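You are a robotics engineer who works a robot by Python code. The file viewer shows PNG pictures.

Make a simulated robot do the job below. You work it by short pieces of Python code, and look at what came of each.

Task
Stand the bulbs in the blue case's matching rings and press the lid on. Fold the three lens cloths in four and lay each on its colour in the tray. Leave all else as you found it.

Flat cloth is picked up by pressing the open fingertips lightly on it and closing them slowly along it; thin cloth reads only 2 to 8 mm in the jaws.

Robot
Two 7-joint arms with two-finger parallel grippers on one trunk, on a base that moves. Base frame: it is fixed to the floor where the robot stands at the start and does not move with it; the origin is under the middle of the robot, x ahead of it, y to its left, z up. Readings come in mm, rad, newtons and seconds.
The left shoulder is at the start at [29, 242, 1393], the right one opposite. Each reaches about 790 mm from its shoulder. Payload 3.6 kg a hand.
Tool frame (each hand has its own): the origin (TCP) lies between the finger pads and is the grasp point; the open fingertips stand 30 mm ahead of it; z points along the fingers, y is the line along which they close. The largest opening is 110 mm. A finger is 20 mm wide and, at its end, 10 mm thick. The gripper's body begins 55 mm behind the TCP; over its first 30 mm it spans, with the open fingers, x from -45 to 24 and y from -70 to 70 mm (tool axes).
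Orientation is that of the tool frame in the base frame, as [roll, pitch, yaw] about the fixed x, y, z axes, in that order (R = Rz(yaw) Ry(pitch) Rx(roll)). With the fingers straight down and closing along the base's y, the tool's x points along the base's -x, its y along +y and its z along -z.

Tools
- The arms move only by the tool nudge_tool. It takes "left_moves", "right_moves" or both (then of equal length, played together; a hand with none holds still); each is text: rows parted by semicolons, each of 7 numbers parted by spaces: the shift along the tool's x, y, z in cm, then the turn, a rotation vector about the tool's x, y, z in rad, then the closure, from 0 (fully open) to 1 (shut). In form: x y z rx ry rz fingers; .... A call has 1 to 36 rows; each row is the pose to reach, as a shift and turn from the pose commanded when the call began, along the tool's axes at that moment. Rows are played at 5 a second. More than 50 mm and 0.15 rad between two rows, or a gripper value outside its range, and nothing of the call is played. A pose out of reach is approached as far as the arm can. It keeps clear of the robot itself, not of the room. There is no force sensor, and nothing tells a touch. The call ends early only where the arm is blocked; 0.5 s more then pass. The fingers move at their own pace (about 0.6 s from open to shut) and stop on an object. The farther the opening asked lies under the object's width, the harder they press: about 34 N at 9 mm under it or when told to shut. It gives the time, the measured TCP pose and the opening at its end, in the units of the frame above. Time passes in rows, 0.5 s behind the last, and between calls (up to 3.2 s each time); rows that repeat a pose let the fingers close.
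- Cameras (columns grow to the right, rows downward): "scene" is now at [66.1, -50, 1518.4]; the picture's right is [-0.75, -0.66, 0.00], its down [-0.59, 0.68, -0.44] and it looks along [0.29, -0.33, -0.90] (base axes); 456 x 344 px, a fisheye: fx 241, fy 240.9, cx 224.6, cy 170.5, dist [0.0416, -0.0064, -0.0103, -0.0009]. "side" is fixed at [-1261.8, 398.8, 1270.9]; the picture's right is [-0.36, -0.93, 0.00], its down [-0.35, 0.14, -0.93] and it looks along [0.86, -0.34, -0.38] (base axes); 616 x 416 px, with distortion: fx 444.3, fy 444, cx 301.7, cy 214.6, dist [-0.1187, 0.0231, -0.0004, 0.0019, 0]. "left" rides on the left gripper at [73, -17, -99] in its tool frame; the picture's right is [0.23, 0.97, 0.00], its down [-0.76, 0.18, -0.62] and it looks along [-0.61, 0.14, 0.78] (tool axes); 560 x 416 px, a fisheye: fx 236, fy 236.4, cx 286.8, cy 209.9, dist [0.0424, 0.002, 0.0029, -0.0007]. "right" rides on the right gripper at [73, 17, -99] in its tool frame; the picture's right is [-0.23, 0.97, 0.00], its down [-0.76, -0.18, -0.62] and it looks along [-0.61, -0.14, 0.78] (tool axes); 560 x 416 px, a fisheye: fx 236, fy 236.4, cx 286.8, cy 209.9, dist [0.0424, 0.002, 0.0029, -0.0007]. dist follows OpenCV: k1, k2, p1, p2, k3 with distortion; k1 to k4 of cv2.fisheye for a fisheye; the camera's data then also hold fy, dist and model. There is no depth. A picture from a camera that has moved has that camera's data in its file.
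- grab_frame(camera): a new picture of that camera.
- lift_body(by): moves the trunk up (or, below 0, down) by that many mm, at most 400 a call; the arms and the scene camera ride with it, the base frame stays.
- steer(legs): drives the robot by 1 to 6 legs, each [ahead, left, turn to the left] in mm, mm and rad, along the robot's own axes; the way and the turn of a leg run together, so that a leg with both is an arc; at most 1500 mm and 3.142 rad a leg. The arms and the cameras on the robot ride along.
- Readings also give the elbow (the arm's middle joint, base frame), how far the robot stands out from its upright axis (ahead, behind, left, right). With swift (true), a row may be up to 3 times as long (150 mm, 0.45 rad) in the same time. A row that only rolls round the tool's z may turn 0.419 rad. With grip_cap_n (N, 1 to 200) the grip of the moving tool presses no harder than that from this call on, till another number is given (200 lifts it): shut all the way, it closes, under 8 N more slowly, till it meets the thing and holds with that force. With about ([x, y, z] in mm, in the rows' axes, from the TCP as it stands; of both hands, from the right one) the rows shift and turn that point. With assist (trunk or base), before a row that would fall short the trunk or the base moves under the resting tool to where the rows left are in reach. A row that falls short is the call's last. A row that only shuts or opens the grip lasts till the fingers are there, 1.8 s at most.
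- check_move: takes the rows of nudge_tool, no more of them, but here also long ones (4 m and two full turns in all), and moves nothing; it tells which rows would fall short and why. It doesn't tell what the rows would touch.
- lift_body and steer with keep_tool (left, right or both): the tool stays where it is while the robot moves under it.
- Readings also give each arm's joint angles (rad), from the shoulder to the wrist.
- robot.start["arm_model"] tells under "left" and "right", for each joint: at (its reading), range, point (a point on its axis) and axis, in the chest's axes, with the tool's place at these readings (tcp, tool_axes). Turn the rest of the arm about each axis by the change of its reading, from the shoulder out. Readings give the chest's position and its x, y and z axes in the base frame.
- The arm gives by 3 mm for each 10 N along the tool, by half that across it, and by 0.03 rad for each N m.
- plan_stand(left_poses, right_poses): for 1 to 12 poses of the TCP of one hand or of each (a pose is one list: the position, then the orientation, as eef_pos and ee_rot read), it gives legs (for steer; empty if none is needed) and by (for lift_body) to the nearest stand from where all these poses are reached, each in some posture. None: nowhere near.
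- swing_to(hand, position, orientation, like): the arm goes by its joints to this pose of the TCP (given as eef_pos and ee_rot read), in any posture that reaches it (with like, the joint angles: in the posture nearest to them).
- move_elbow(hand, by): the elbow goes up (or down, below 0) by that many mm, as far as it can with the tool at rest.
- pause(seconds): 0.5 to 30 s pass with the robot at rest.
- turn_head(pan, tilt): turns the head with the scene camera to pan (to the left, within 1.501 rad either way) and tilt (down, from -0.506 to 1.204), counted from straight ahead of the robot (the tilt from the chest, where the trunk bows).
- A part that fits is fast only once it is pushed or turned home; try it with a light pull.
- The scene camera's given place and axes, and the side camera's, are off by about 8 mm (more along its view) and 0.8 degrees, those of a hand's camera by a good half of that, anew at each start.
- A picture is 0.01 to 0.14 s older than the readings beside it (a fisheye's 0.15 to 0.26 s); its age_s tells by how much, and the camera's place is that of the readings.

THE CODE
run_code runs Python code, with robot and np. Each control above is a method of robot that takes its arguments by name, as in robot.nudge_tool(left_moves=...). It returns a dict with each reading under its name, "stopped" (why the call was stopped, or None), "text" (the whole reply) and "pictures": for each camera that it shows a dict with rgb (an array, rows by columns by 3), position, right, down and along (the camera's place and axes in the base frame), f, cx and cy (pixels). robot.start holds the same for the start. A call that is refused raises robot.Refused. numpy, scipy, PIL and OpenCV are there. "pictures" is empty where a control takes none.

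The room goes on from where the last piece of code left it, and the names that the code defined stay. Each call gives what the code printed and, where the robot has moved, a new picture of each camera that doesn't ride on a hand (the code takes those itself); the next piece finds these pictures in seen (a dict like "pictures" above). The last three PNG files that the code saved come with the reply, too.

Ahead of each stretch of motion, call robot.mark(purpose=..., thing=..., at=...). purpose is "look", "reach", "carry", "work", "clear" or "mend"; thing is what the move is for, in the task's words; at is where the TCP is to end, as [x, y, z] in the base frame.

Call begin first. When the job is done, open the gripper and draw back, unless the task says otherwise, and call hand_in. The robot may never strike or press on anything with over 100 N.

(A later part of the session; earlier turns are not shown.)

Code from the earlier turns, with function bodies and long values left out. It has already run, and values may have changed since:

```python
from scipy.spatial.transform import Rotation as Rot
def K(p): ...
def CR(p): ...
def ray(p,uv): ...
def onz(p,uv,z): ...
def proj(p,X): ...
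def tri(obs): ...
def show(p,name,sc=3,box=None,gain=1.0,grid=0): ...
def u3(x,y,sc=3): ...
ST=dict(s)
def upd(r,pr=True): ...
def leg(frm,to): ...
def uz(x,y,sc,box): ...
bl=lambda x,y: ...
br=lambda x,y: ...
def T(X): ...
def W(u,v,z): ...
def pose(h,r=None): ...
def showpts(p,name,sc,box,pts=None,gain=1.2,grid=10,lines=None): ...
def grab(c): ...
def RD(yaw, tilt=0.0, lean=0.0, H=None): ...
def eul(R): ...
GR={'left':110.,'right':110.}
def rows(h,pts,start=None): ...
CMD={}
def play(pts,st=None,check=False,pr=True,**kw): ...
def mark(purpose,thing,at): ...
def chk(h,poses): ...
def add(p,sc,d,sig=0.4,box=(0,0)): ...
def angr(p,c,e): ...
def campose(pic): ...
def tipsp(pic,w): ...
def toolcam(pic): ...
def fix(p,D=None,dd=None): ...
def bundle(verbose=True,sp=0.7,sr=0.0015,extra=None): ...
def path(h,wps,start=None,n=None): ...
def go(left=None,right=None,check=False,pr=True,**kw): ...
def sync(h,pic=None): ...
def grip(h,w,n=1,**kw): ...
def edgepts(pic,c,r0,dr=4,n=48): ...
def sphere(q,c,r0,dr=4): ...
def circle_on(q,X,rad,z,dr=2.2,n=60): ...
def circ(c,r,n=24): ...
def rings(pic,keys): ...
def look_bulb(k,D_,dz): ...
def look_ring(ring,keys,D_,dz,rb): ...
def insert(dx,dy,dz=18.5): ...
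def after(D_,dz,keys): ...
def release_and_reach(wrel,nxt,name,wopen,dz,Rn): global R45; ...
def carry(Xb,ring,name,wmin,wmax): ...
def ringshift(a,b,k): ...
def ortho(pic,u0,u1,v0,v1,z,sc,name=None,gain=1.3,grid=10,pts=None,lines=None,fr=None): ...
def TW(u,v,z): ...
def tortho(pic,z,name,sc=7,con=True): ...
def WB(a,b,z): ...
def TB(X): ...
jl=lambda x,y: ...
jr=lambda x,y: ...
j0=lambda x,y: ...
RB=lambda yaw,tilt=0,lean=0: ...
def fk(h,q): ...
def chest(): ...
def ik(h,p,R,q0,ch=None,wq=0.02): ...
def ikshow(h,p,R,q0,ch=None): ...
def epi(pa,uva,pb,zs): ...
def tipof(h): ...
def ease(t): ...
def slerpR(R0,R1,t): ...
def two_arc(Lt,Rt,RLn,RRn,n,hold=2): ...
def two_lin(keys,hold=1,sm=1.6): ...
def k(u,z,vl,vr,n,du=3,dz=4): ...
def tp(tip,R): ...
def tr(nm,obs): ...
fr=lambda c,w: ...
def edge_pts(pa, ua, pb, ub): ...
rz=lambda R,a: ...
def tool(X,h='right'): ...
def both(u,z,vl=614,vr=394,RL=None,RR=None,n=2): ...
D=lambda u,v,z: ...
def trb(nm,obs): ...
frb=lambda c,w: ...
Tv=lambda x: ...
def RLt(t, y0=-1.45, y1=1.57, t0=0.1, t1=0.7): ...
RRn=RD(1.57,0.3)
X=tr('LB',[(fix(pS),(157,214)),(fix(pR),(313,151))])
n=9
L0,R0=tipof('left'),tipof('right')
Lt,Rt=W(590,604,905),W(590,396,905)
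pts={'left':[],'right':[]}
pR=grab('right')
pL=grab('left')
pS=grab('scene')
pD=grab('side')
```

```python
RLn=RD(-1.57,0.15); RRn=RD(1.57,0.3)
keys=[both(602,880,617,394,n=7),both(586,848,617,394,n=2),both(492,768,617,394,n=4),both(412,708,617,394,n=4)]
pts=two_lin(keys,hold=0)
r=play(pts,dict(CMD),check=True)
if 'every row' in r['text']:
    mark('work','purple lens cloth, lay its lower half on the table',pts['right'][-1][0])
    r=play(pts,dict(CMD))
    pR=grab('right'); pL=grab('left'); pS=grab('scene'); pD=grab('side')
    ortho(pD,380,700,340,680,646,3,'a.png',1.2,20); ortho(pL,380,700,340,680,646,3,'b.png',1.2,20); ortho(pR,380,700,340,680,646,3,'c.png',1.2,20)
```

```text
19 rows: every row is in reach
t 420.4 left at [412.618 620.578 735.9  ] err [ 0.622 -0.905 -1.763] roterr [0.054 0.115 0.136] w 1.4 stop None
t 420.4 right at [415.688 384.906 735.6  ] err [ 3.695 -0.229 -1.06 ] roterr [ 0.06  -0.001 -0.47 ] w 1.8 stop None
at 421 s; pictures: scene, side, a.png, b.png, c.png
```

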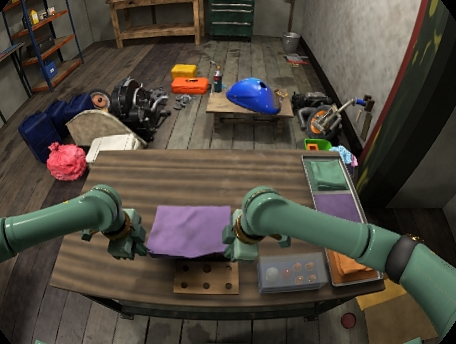

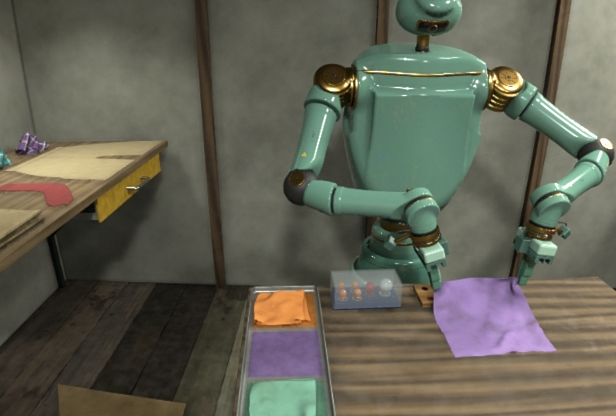

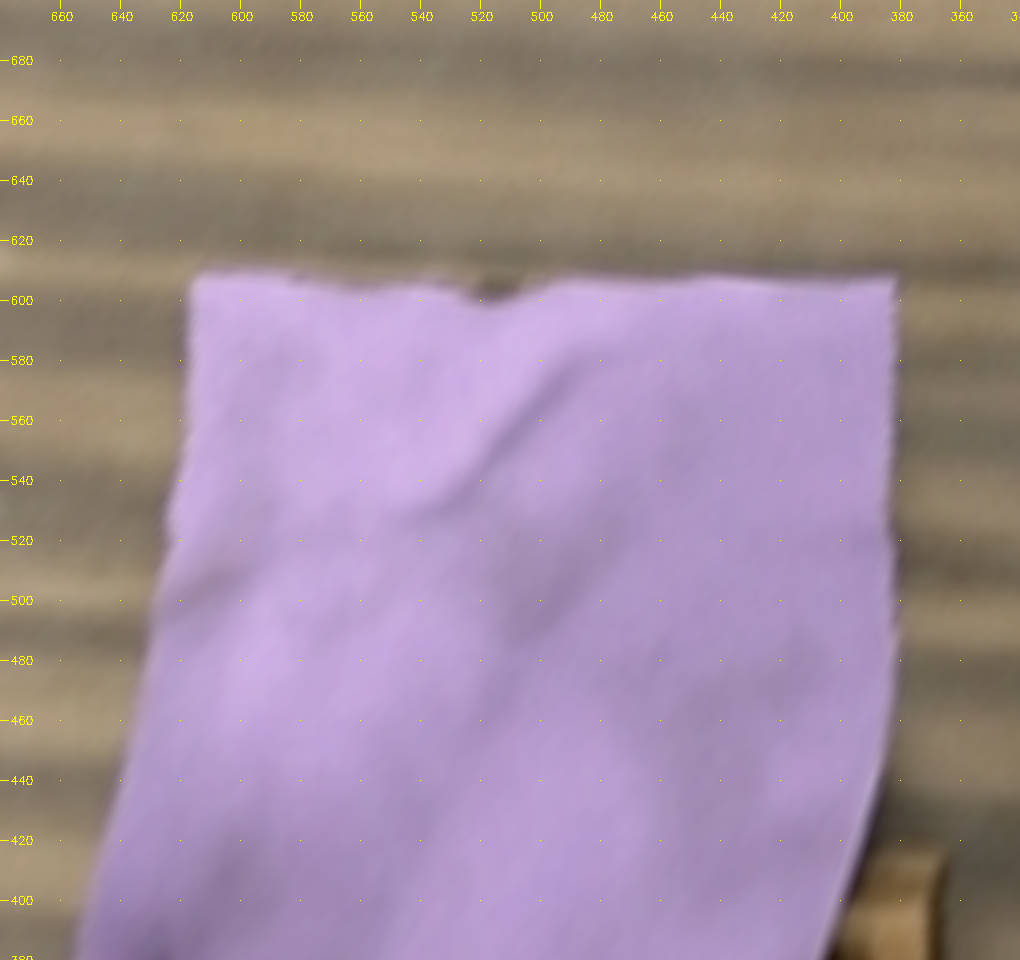

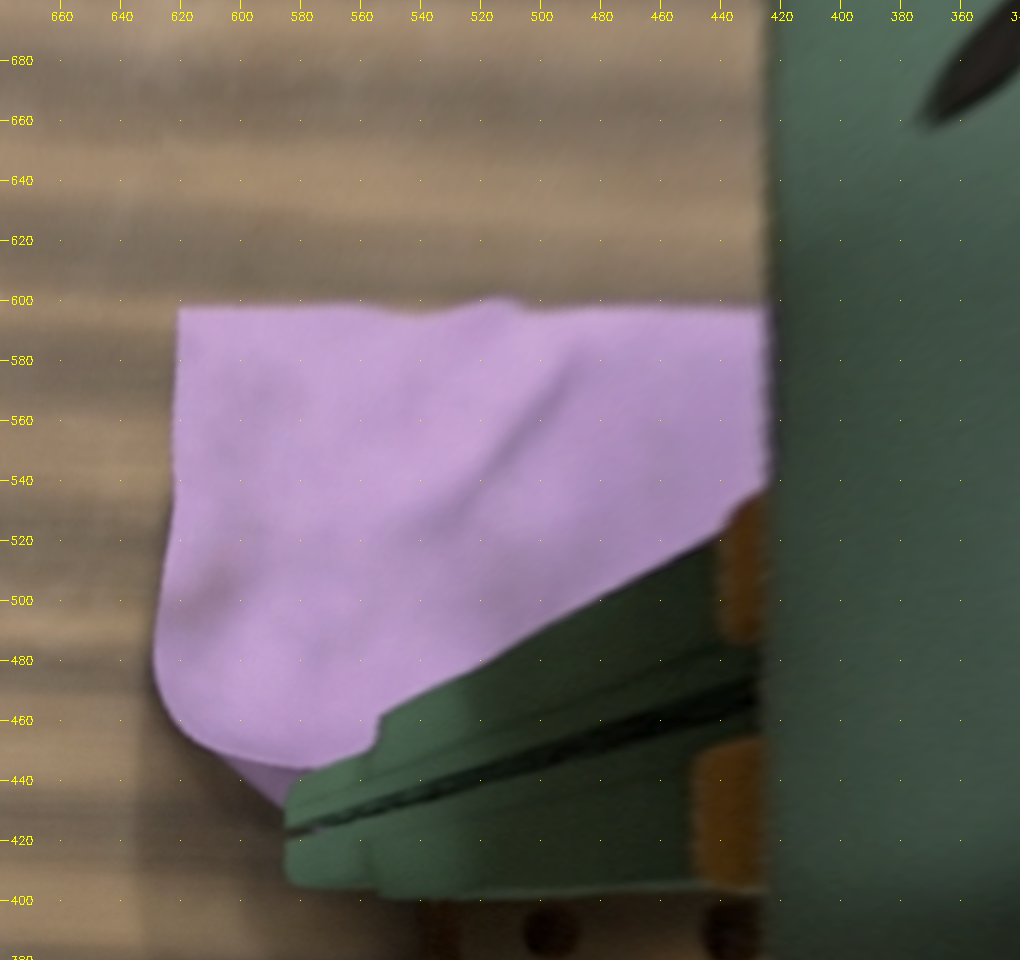

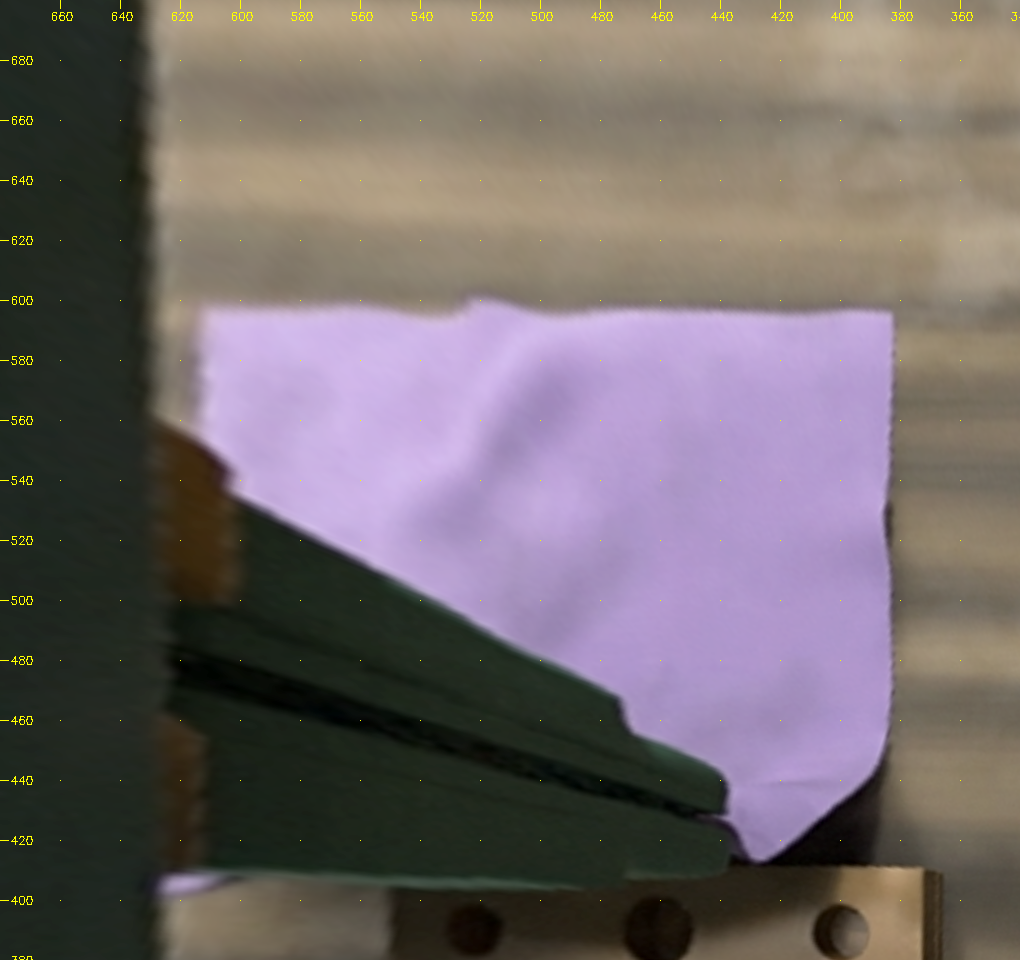

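```python
keys=[both(437,728,616,393,n=1.2),both(479,741,615,392,n=1.6),both(527,714,615,392,n=2),both(553,682,615,392,n=1.8),both(564,657,615,392,n=1.8)]
pts=two_lin(keys,hold=0)
r=play(pts,dict(CMD),check=True)
if 'every row' in r['text']:
    mark('work','purple lens cloth, first fold',pts['right'][-1][0])
    r=play(pts,dict(CMD))
    pR=grab('right'); pL=grab('left'); pS=grab('scene'); pD=grab('side')
    show(pD,'a.png',6,(420,270,600,375),1.2,10); ortho(pL,440,660,440,680,646,4,'b.png',1.2,20); ortho(pR,440,660,340,580,646,4,'c.png',1.2,20)
```

```text
10 rows: every row is in reach
t 423.2 left at [563.805 621.216 685.9  ] err [-0.191  1.732 -0.763] roterr [0.054 0.115 0.136] w 1.4 stop None
t 423.2 right at [565.461 383.797 686.5  ] err [1.468 0.663 0.84 ] roterr [ 0.128 -0.    -0.251] w 1.8 stop None
at 423 s; pictures: scene, side, a.png, b.png, c.png
```

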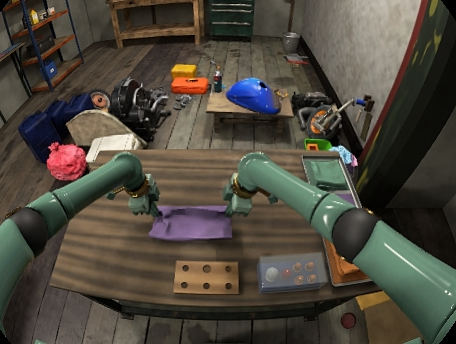

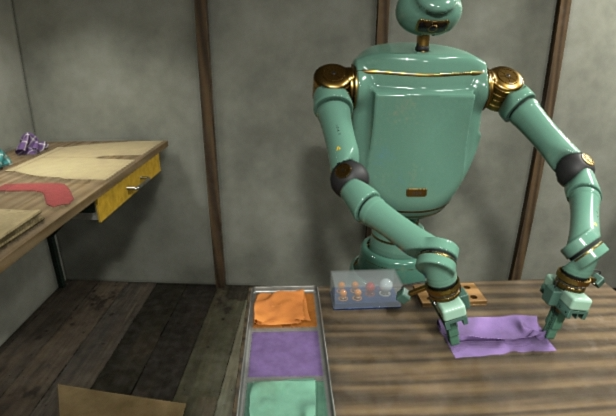

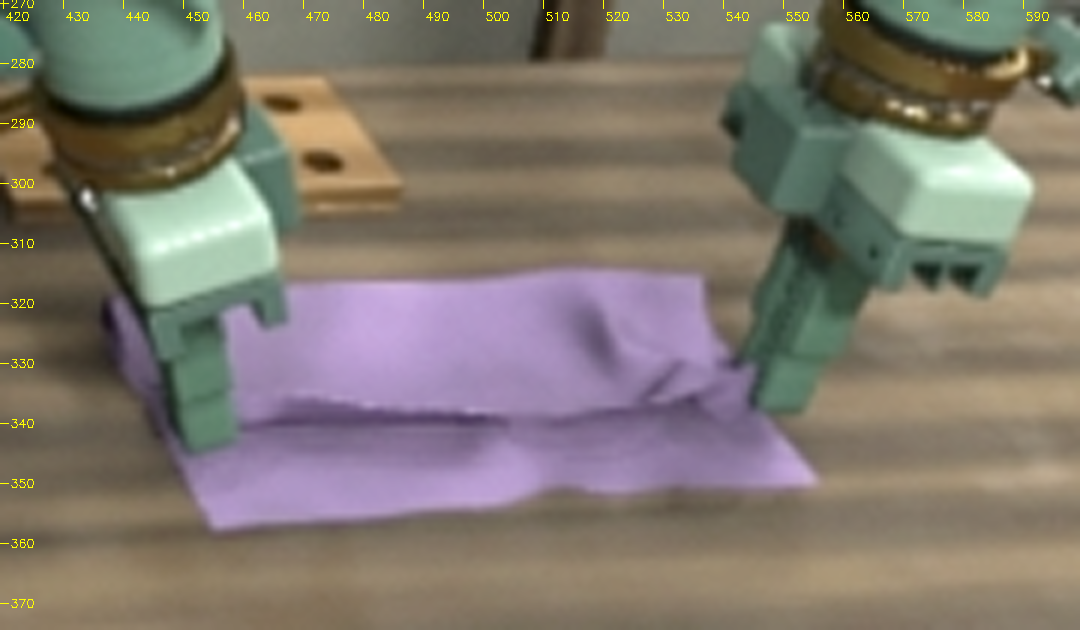

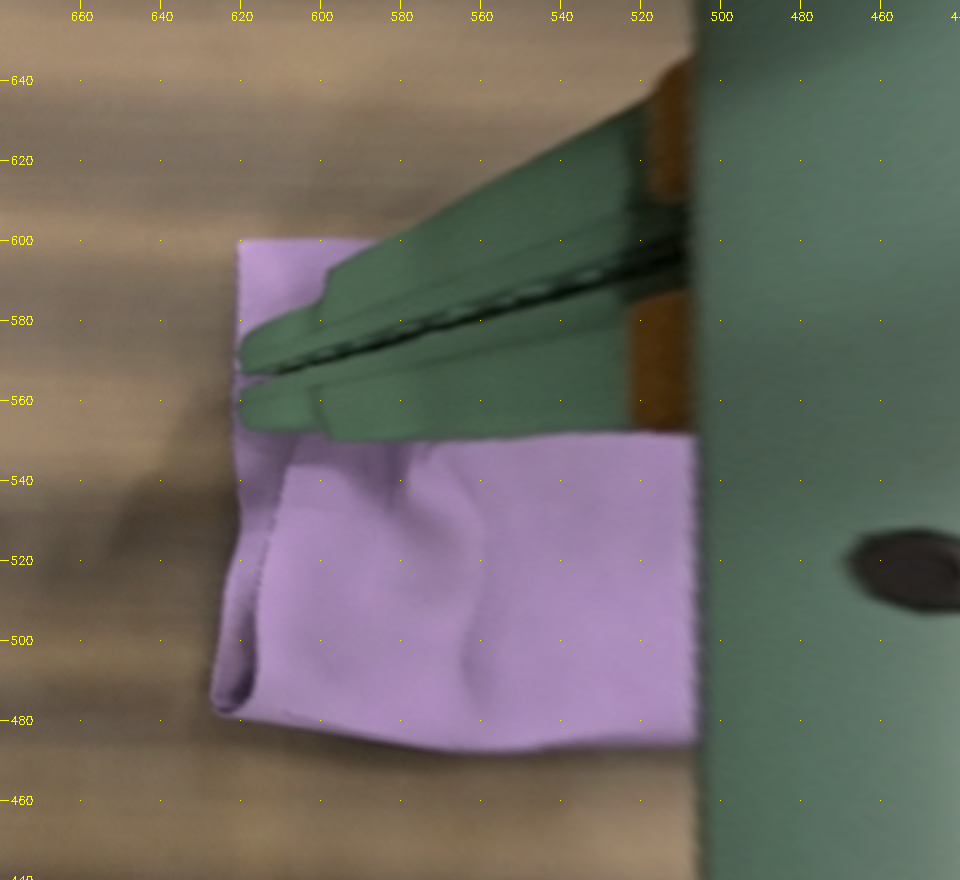

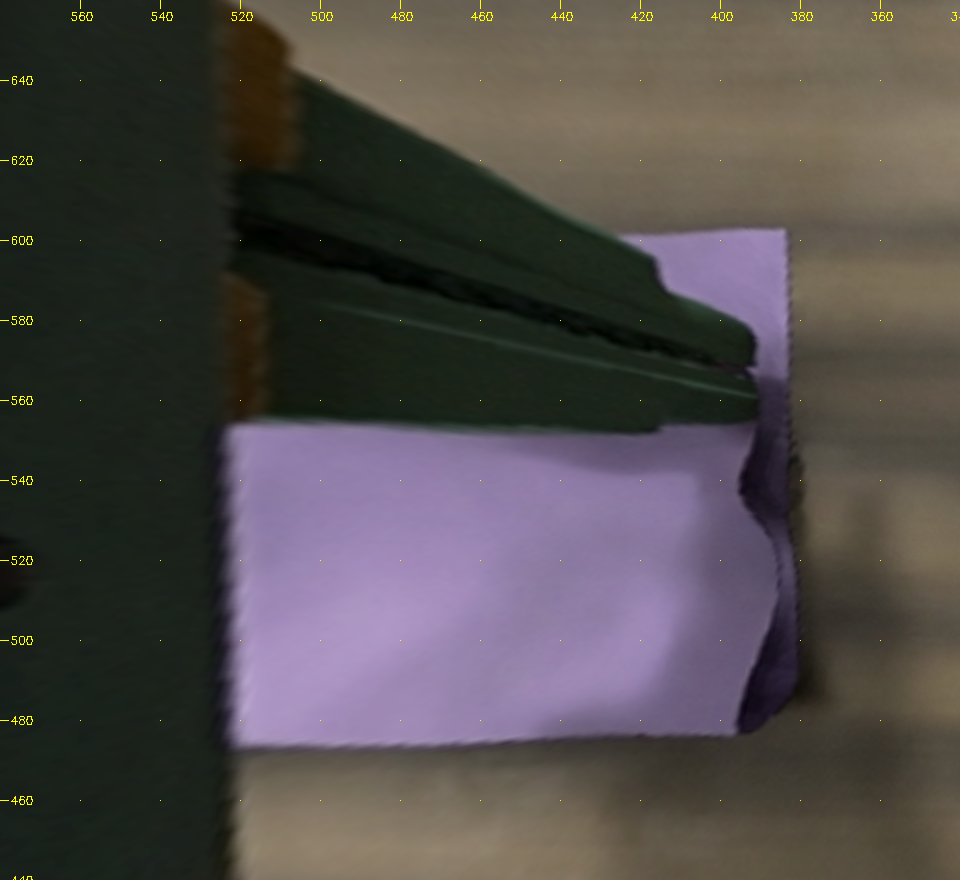

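```python
for nm,uv,z in (('far R',(454.5,357.5),646),('far L',(556,350),646),('far mid',(500,354),646),('top mid',(505,339.5),651),('top mid2',(515,338.5),651),('top mid3',(485,338),658),('top R',(468,336),665),('crease',(490,316),656)):
    print(nm,T(onz(fix(pD),uv,z)))
ortho(pS,440,660,340,680,648,3,'a.png',1.2,20); ortho(pD,440,660,340,680,648,3,'b.png',1.0,20)
```

```text
far R [[608.594 380.501 646.   ]]
far L [[607.183 615.315 646.   ]]
far mid [[606.819 483.631 646.   ]]
top mid [[565.726 513.441 651.   ]]
top mid2 [[564.537 538.048 651.   ]]
top mid3 [[564.804 465.157 658.   ]]
top R [[563.127 425.073 665.   ]]
crease [[481.455 513.953 656.   ]]
at 423 s; pictures: a.png, b.png
```

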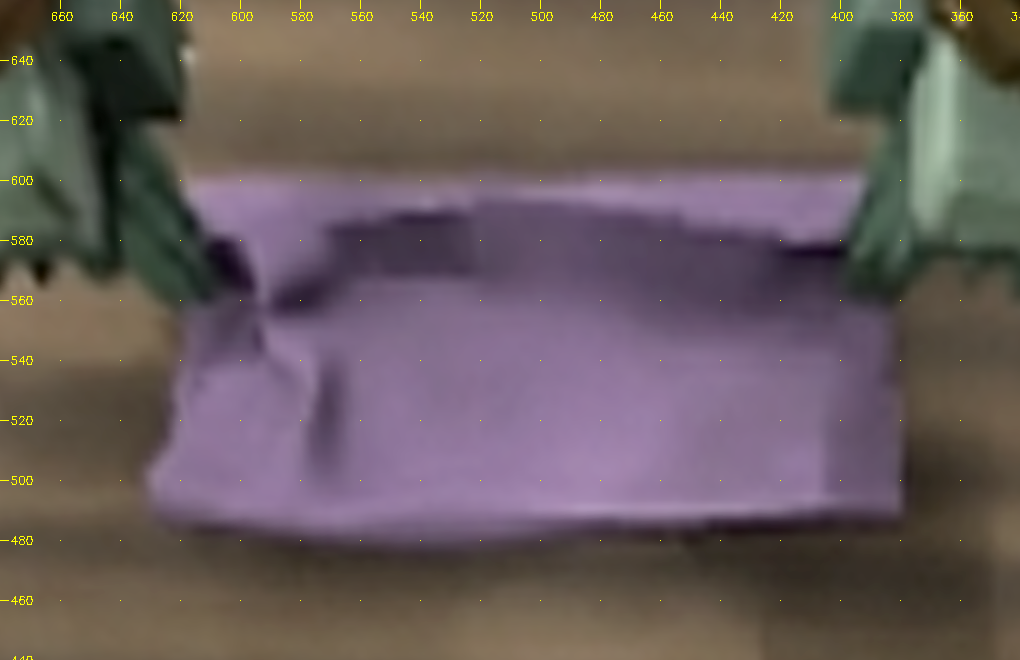

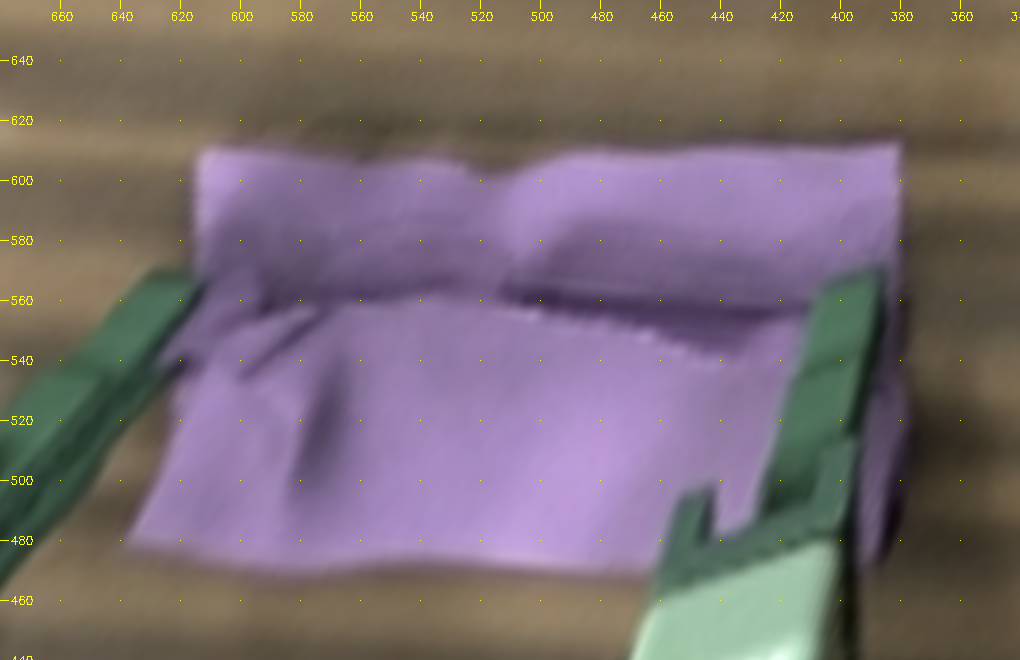

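```python
Lr,Rr=W(575,621,657),W(575,392,657)
pl,pr_=tp(Lr,RLn),tp(Rr,RRn)
mark('work','purple lens cloth, edge on edge',pr_)
pts={'left':[((CMD['left'][0]*0.4+pl*0.6),RLn,GR['left']),(pl,RLn,GR['left']),(pl,RLn,26)],
     'right':[((CMD['right'][0]*0.4+pr_*0.6),RRn,GR['right']),(pr_,RRn,GR['right']),(pr_,RRn,26)]}
r=play(pts,dict(CMD))
Rp=RD(0,0.1)
wl=[dict(p=tp(Lr+D(0,4,42),RLn),w=26,v=22),dict(p=tp(W(470,720,830),RD(-1.0,0.15)),R=RD(-1.0,0.15),w=26,v=30,om=0.12)]
wr=[dict(p=tp(Rr+D(0,-4,42),RRn),w=26,v=22),dict(p=tp(W(542,502,715),Rp),R=Rp,w=46,v=30,om=0.2)]
r=go(left=wl,right=wr,check=True)
if 'every row' in r['text']:
    mark('reach','purple lens cloth, middle of the strip',wr[-1]['p'])
    r=go(left=wl,right=wr,swift=True)
    pR=grab('right'); pL=grab('left'); pS=grab('scene'); pD=grab('side')
    show(pD,'a.png',6,(420,270,600,375),1.2,10); ortho(pL,440,660,340,680,648,3,'b.png',1.2,20); ortho(pR,440,660,340,680,648,3,'c.png',1.2,20)
```

```text
t 424.3 left at [575.446 627.059 685.1  ] err [ 0.449  1.576 -1.563] roterr [0.054 0.115 0.136] w 25.5 stop None
t 424.3 right at [577.442 384.582 687.4  ] err [2.449 1.448 1.74 ] roterr [-0.055 -0.115 -0.47 ] w 25.8 stop None
12 rows: every row is in reach
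t 427.2 left at [467.77  724.886 857.5  ] err [ 0.192  1.113 -2.163] roterr [-0.079 -0.     0.08 ] w 25.5 stop None
t 427.2 right at [539.396 502.827 748.   ] err [0.391 0.827 3.15 ] roterr [-0.29  -0.114 -0.262] w 45.5 stop None
at 427 s; pictures: scene, side, a.png, b.png, c.png
```

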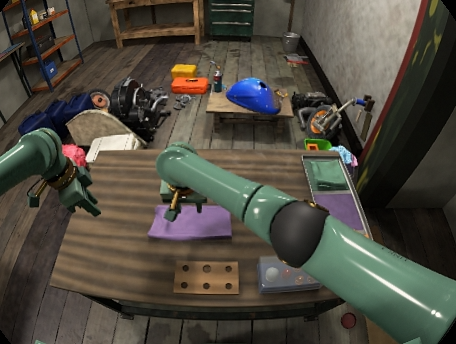

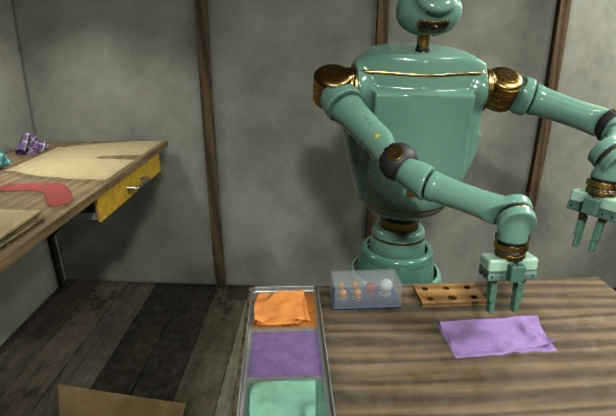

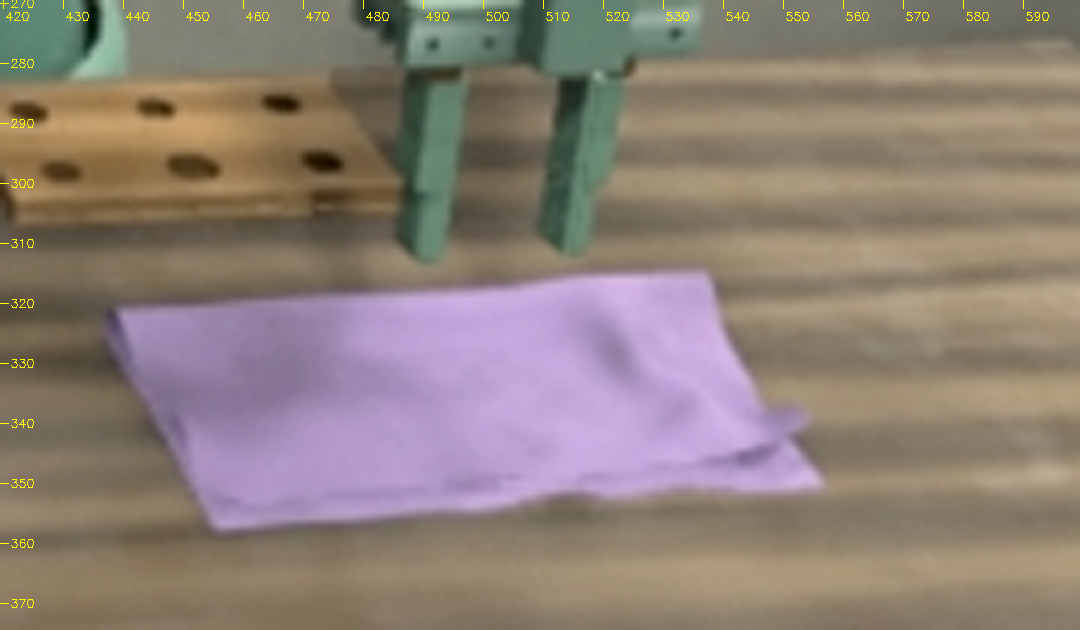

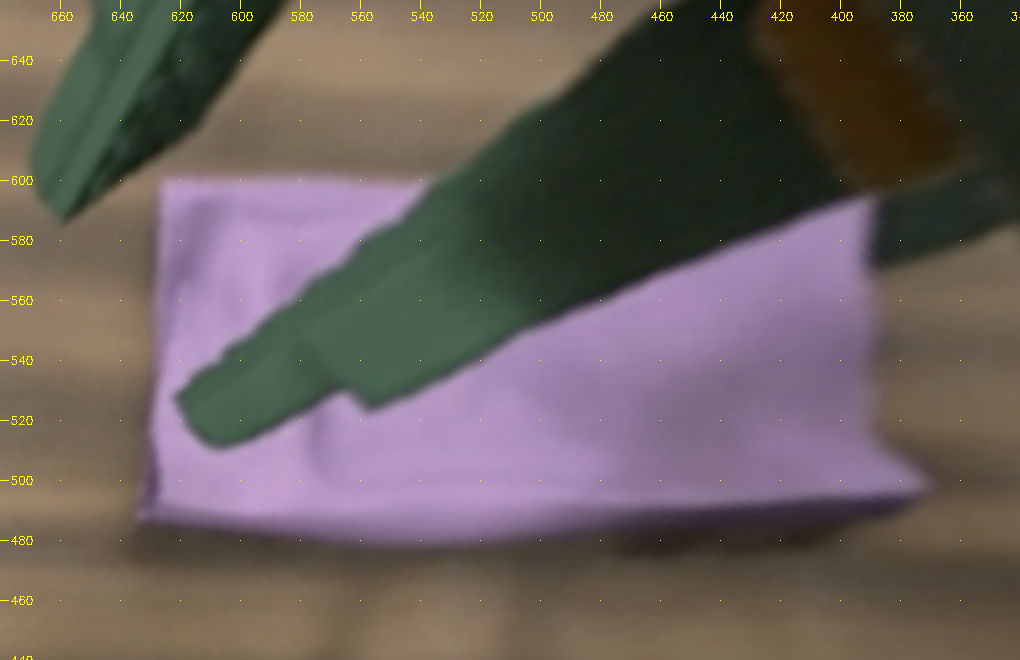

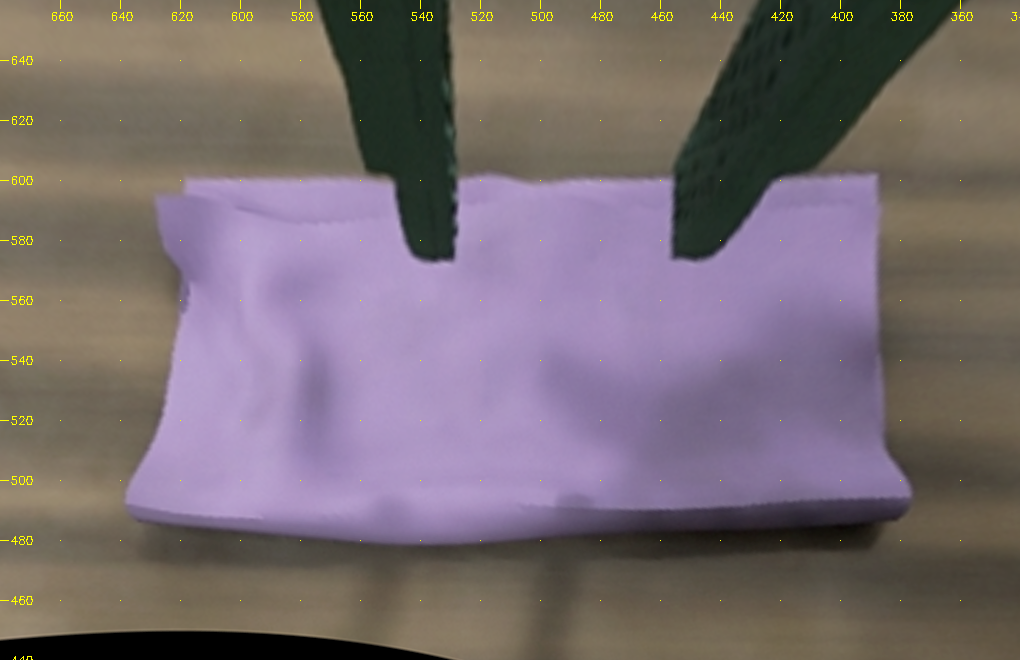

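```python
Rp=RD(0,0.1); Rd=RD(0,0.1,-0.5)
print(T(Rd[:,2]*100))
wchk=[dict(p=tp(W(541,503,644),Rp),R=Rp),dict(p=tp(W(541,503,800),Rp)),dict(p=tp(W(565,236,790),Rd),R=Rd),dict(p=tp(W(565,150,724),Rd)),dict(p=tp(W(565,50,694),Rd)),dict(p=tp(W(565,5,680),Rd)),dict(p=tp(W(562,-27,666),Rd))]
r=go(right=wchk,check=True)
q=ST['right_joint angles']
for w_ in wchk: q=ikshow('right',w_['p'],w_.get('R',Rd if T(w_['p'])[1]<300 else Rp),q)
```

```text
[  8.761  47.943 -87.32 ]
22 rows: right hand would fall short: row 2, 3, 21, 22 (row 2: joint 2 at its end (1 is at the shoulder); short by 22.0 mm and 0.0 rad; the last pose is in reach with the trunk moved by -100.0 mm; with assist the robot looks for a place from which the rows are in reach)
right [538.005 503.    673.85 ] [ 1.16 -0.4  -1.57  0.37  1.38 -1.22  1.23] 13.3 0.053 elbow [313. 310. 995.]
right [538.005 503.    829.85 ] [ 1.44 -0.23 -1.53  0.88  1.69 -1.7   1.64] 0.0 0.0 elbow [ 367.  260. 1058.]
right [562.372 221.617 816.196] [ 1.12  0.69 -1.1   1.42  1.87 -1.39  0.91] 0.0 0.0 elbow [ 297.  -16. 1007.]
right [562.372 135.617 750.196] [ 1.    0.72 -1.03  1.18  1.93 -1.35  0.54] 0.0 0.0 elbow [274. -26. 989.]
right [562.372  35.617 720.196] [ 1.    0.71 -0.93  0.8   2.06 -1.45  0.19] 0.0 0.0 elbow [277. -23. 988.]
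right [562.372  -9.383 706.196] [ 1.09  0.59 -0.89  0.37  2.1  -1.53 -0.08] 0.0 0.0 elbow [307.   7. 996.]
right [559.372 -41.383 692.196] [ 1.11  0.55 -0.76  0.19  1.99 -1.52 -0.23] 9.0 0.041 elbow [ 315.   15. 1001.]
at 427 s; pictures: scene, side
```

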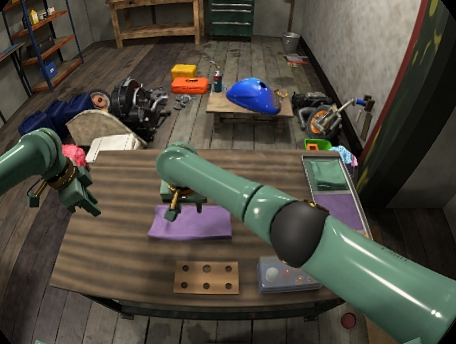

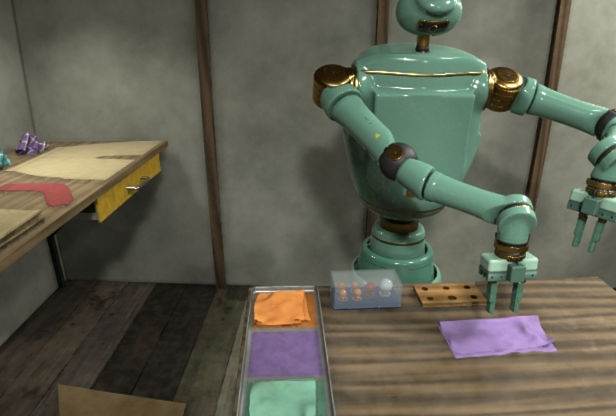

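```python
c,A=chest(); print(T(c),A[:,2])
q=ST['right_joint angles']
for w_ in wchk: q=ikshow('right',w_['p'],w_.get('R',Rd if T(w_['p'])[1]<300 else Rp),q,(c-np.array([0,0,55.]),A))
w2=[dict(w_,p=w_['p']+np.array([0,0,55.])) for w_ in wchk]
r=go(right=w2,check=True)
```

```text
[  65.552  405.568 1151.5  ] [-0.172  0.059  0.983]
right [538.005 503.    673.85 ] [ 1.26 -0.4  -1.56  0.43  1.5  -1.41  1.32] 0.2 0.001 elbow [327. 310. 964.]
right [538.005 503.    829.85 ] [ 1.56 -0.2  -1.53  0.97  1.84 -1.8   1.73] 0.0 0.0 elbow [ 378.  251. 1037.]
right [562.372 221.617 816.196] [ 1.22  0.73 -1.11  1.51  1.95 -1.48  1.02] 0.0 0.0 elbow [303. -27. 978.]
right [562.372 135.617 750.196] [ 1.08  0.8  -1.05  1.32  1.99 -1.42  0.68] 0.0 0.0 elbow [274. -45. 959.]
right [562.372  35.617 720.196] [ 1.04  0.83 -0.97  1.02  2.11 -1.5   0.36] 0.0 0.0 elbow [265. -51. 956.]
right [562.372  -9.383 706.196] [ 1.06  0.79 -0.93  0.78  2.15 -1.57  0.19] 0.0 0.0 elbow [275. -42. 956.]
right [559.372 -41.383 692.196] [ 1.11  0.71 -0.91  0.51  2.17 -1.63  0.01] 0.0 0.0 elbow [293. -25. 958.]
21 rows: every row is in reach
at 427 s; pictures: scene, side
```

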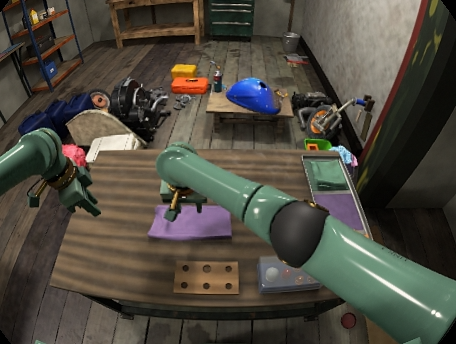

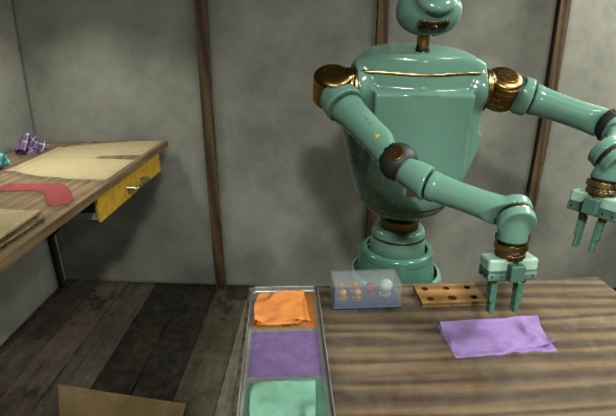

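```python
mark('reach','purple lens cloth, middle of the strip',tp(W(541,503,644),Rp))
r=robot.lift_body(by=-50); upd(r,False); print(r['stopped'])
pR=grab('right'); pL=grab('left'); sync('right',pR); sync('left',pL)
print(T(tipof('right')),T(tipof('left')),np.degrees(Rot.from_matrix(Rp.T@CMD['right'][1]).as_rotvec()),T(chest()[0]),T(np.array(ST['right_elbow'])))
r=go(right=wchk,check=True)
ortho(pR,440,660,340,680,648,3,'c.png',1.2,20)
```

```text
None
[542.388 501.94  667.019] [469.382 720.623 779.473] [-0.138 -0.175 -0.451] [  84.682  405.819 1102.   ] [311.648 306.483 910.2  ]
21 rows: every row is in reach
at 428 s; pictures: scene, side, c.png
```

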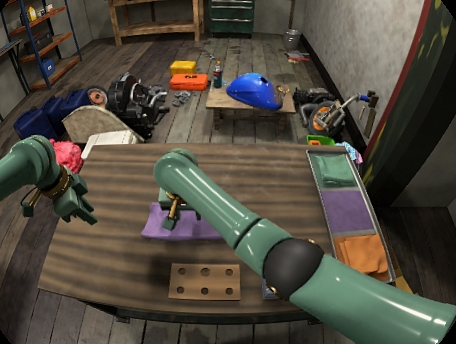

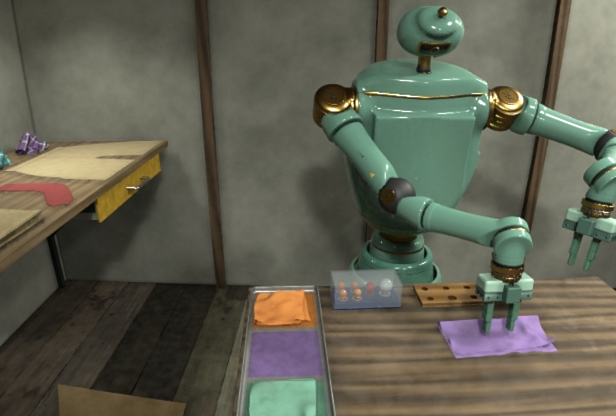

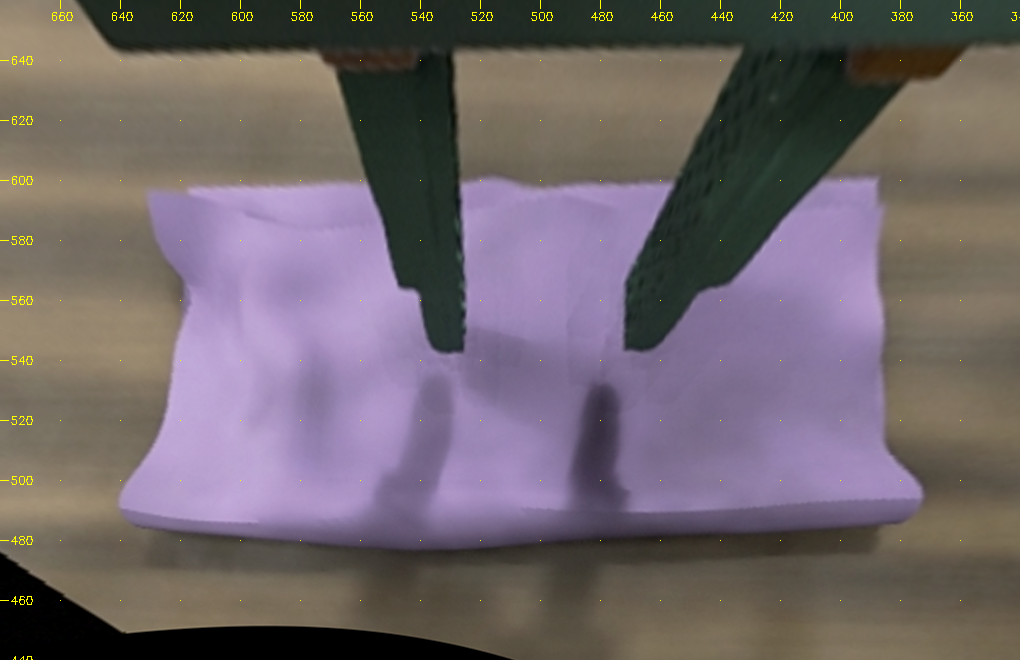

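```python
p0,R0=CMD['right']; pg=tp(W(540,503,644),Rp)
pts=[(p0+(pg-p0)*0.65,Rp,46),(pg,Rp,46)]+[(pg,Rp,w) for w in (37,28,19,10,0)]
r=play({'right':pts},dict(CMD))
pR=grab('right'); pL=grab('left'); pD=grab('side')
show(pD,'a.png',6,(420,270,600,375),1.2,10); show(pR,'b.png',2,None,1.2,20)
```

```text
t 431.0 right at [537.937 503.705 676.9  ] err [0.932 0.705 3.05 ] roterr [-0.089 -0.344  0.023] w 2.8 stop None
at 431 s; pictures: scene, side, a.png, b.png
```

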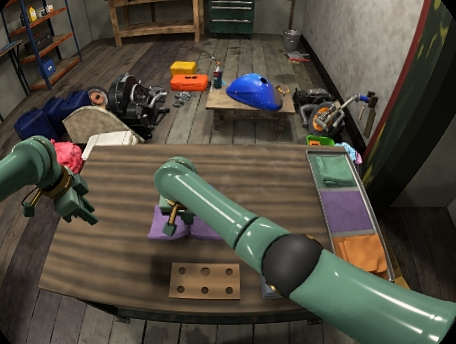

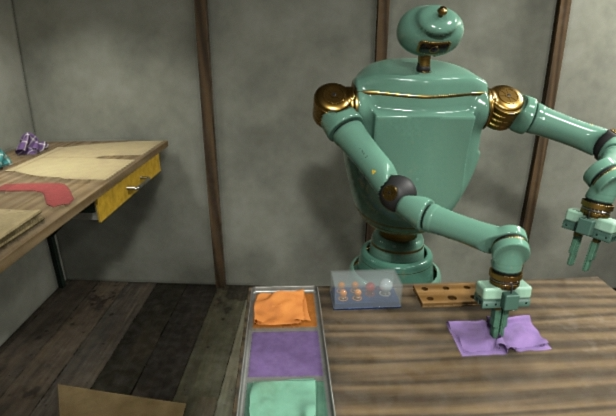

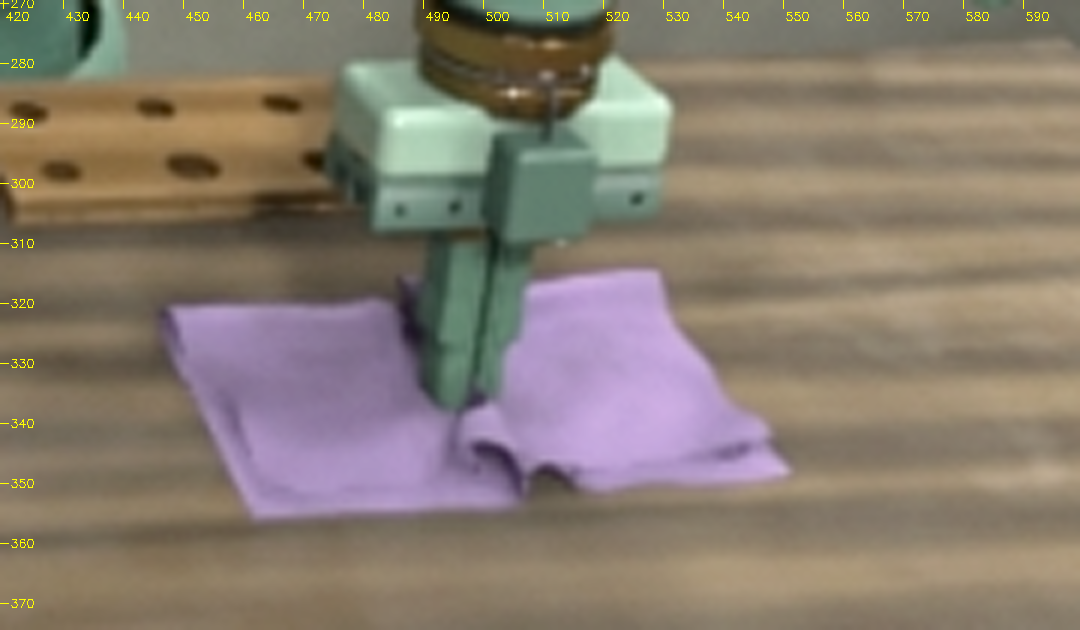

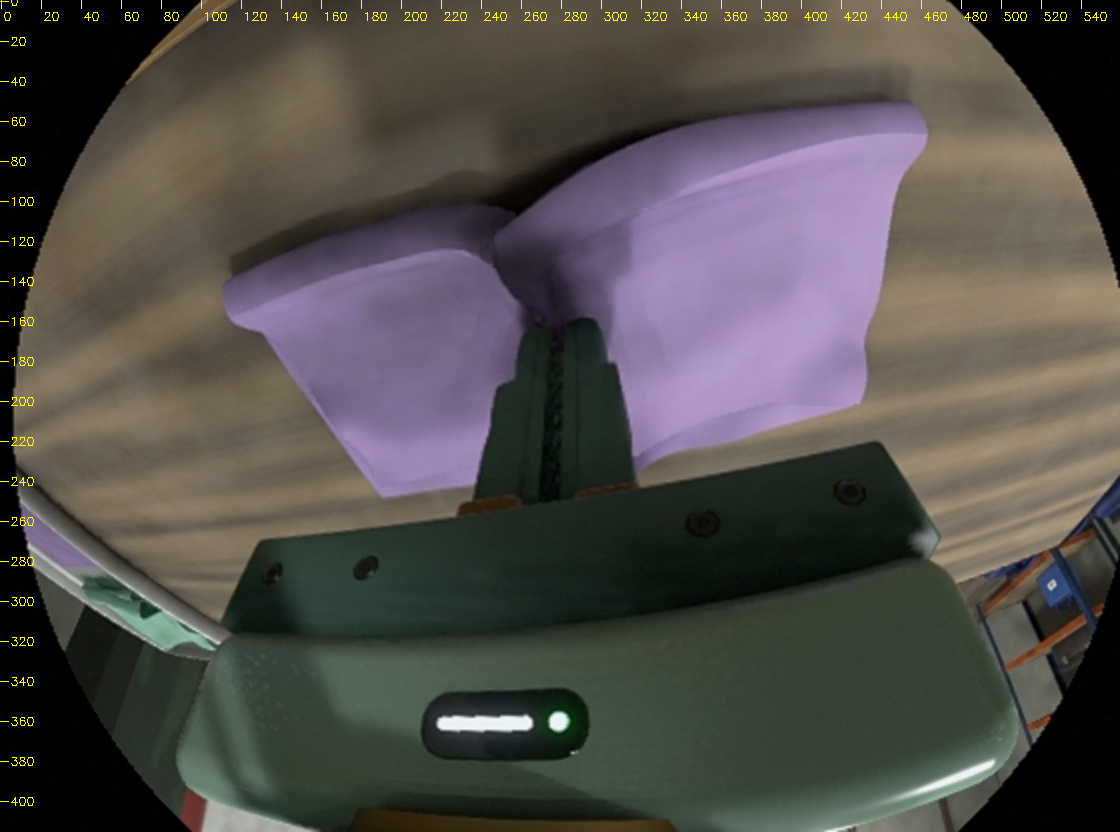

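```python
wr=[dict(p=tp(W(540,503,680),Rp),v=14),dict(p=tp(W(544,495,790),Rp),v=22)]
mark('work','purple lens cloth, second fold',wr[-1]['p'])
r=go(right=wr)
pR=grab('right'); pL=grab('left'); pD=grab('side')
show(pD,'a.png',6,(440,240,600,375),1.2,10); show(pR,'b.png',2,None,1.2,20); show(pL,'c.png',2,None,1.2,20)
```

```text
t 433.5 right at [539.845 494.955 817.5  ] err [-1.16  -0.045 -2.35 ] roterr [ 0.048 -0.229  0.137] w 2.8 stop None
at 434 s; pictures: scene, side, a.png, b.png, c.png
```

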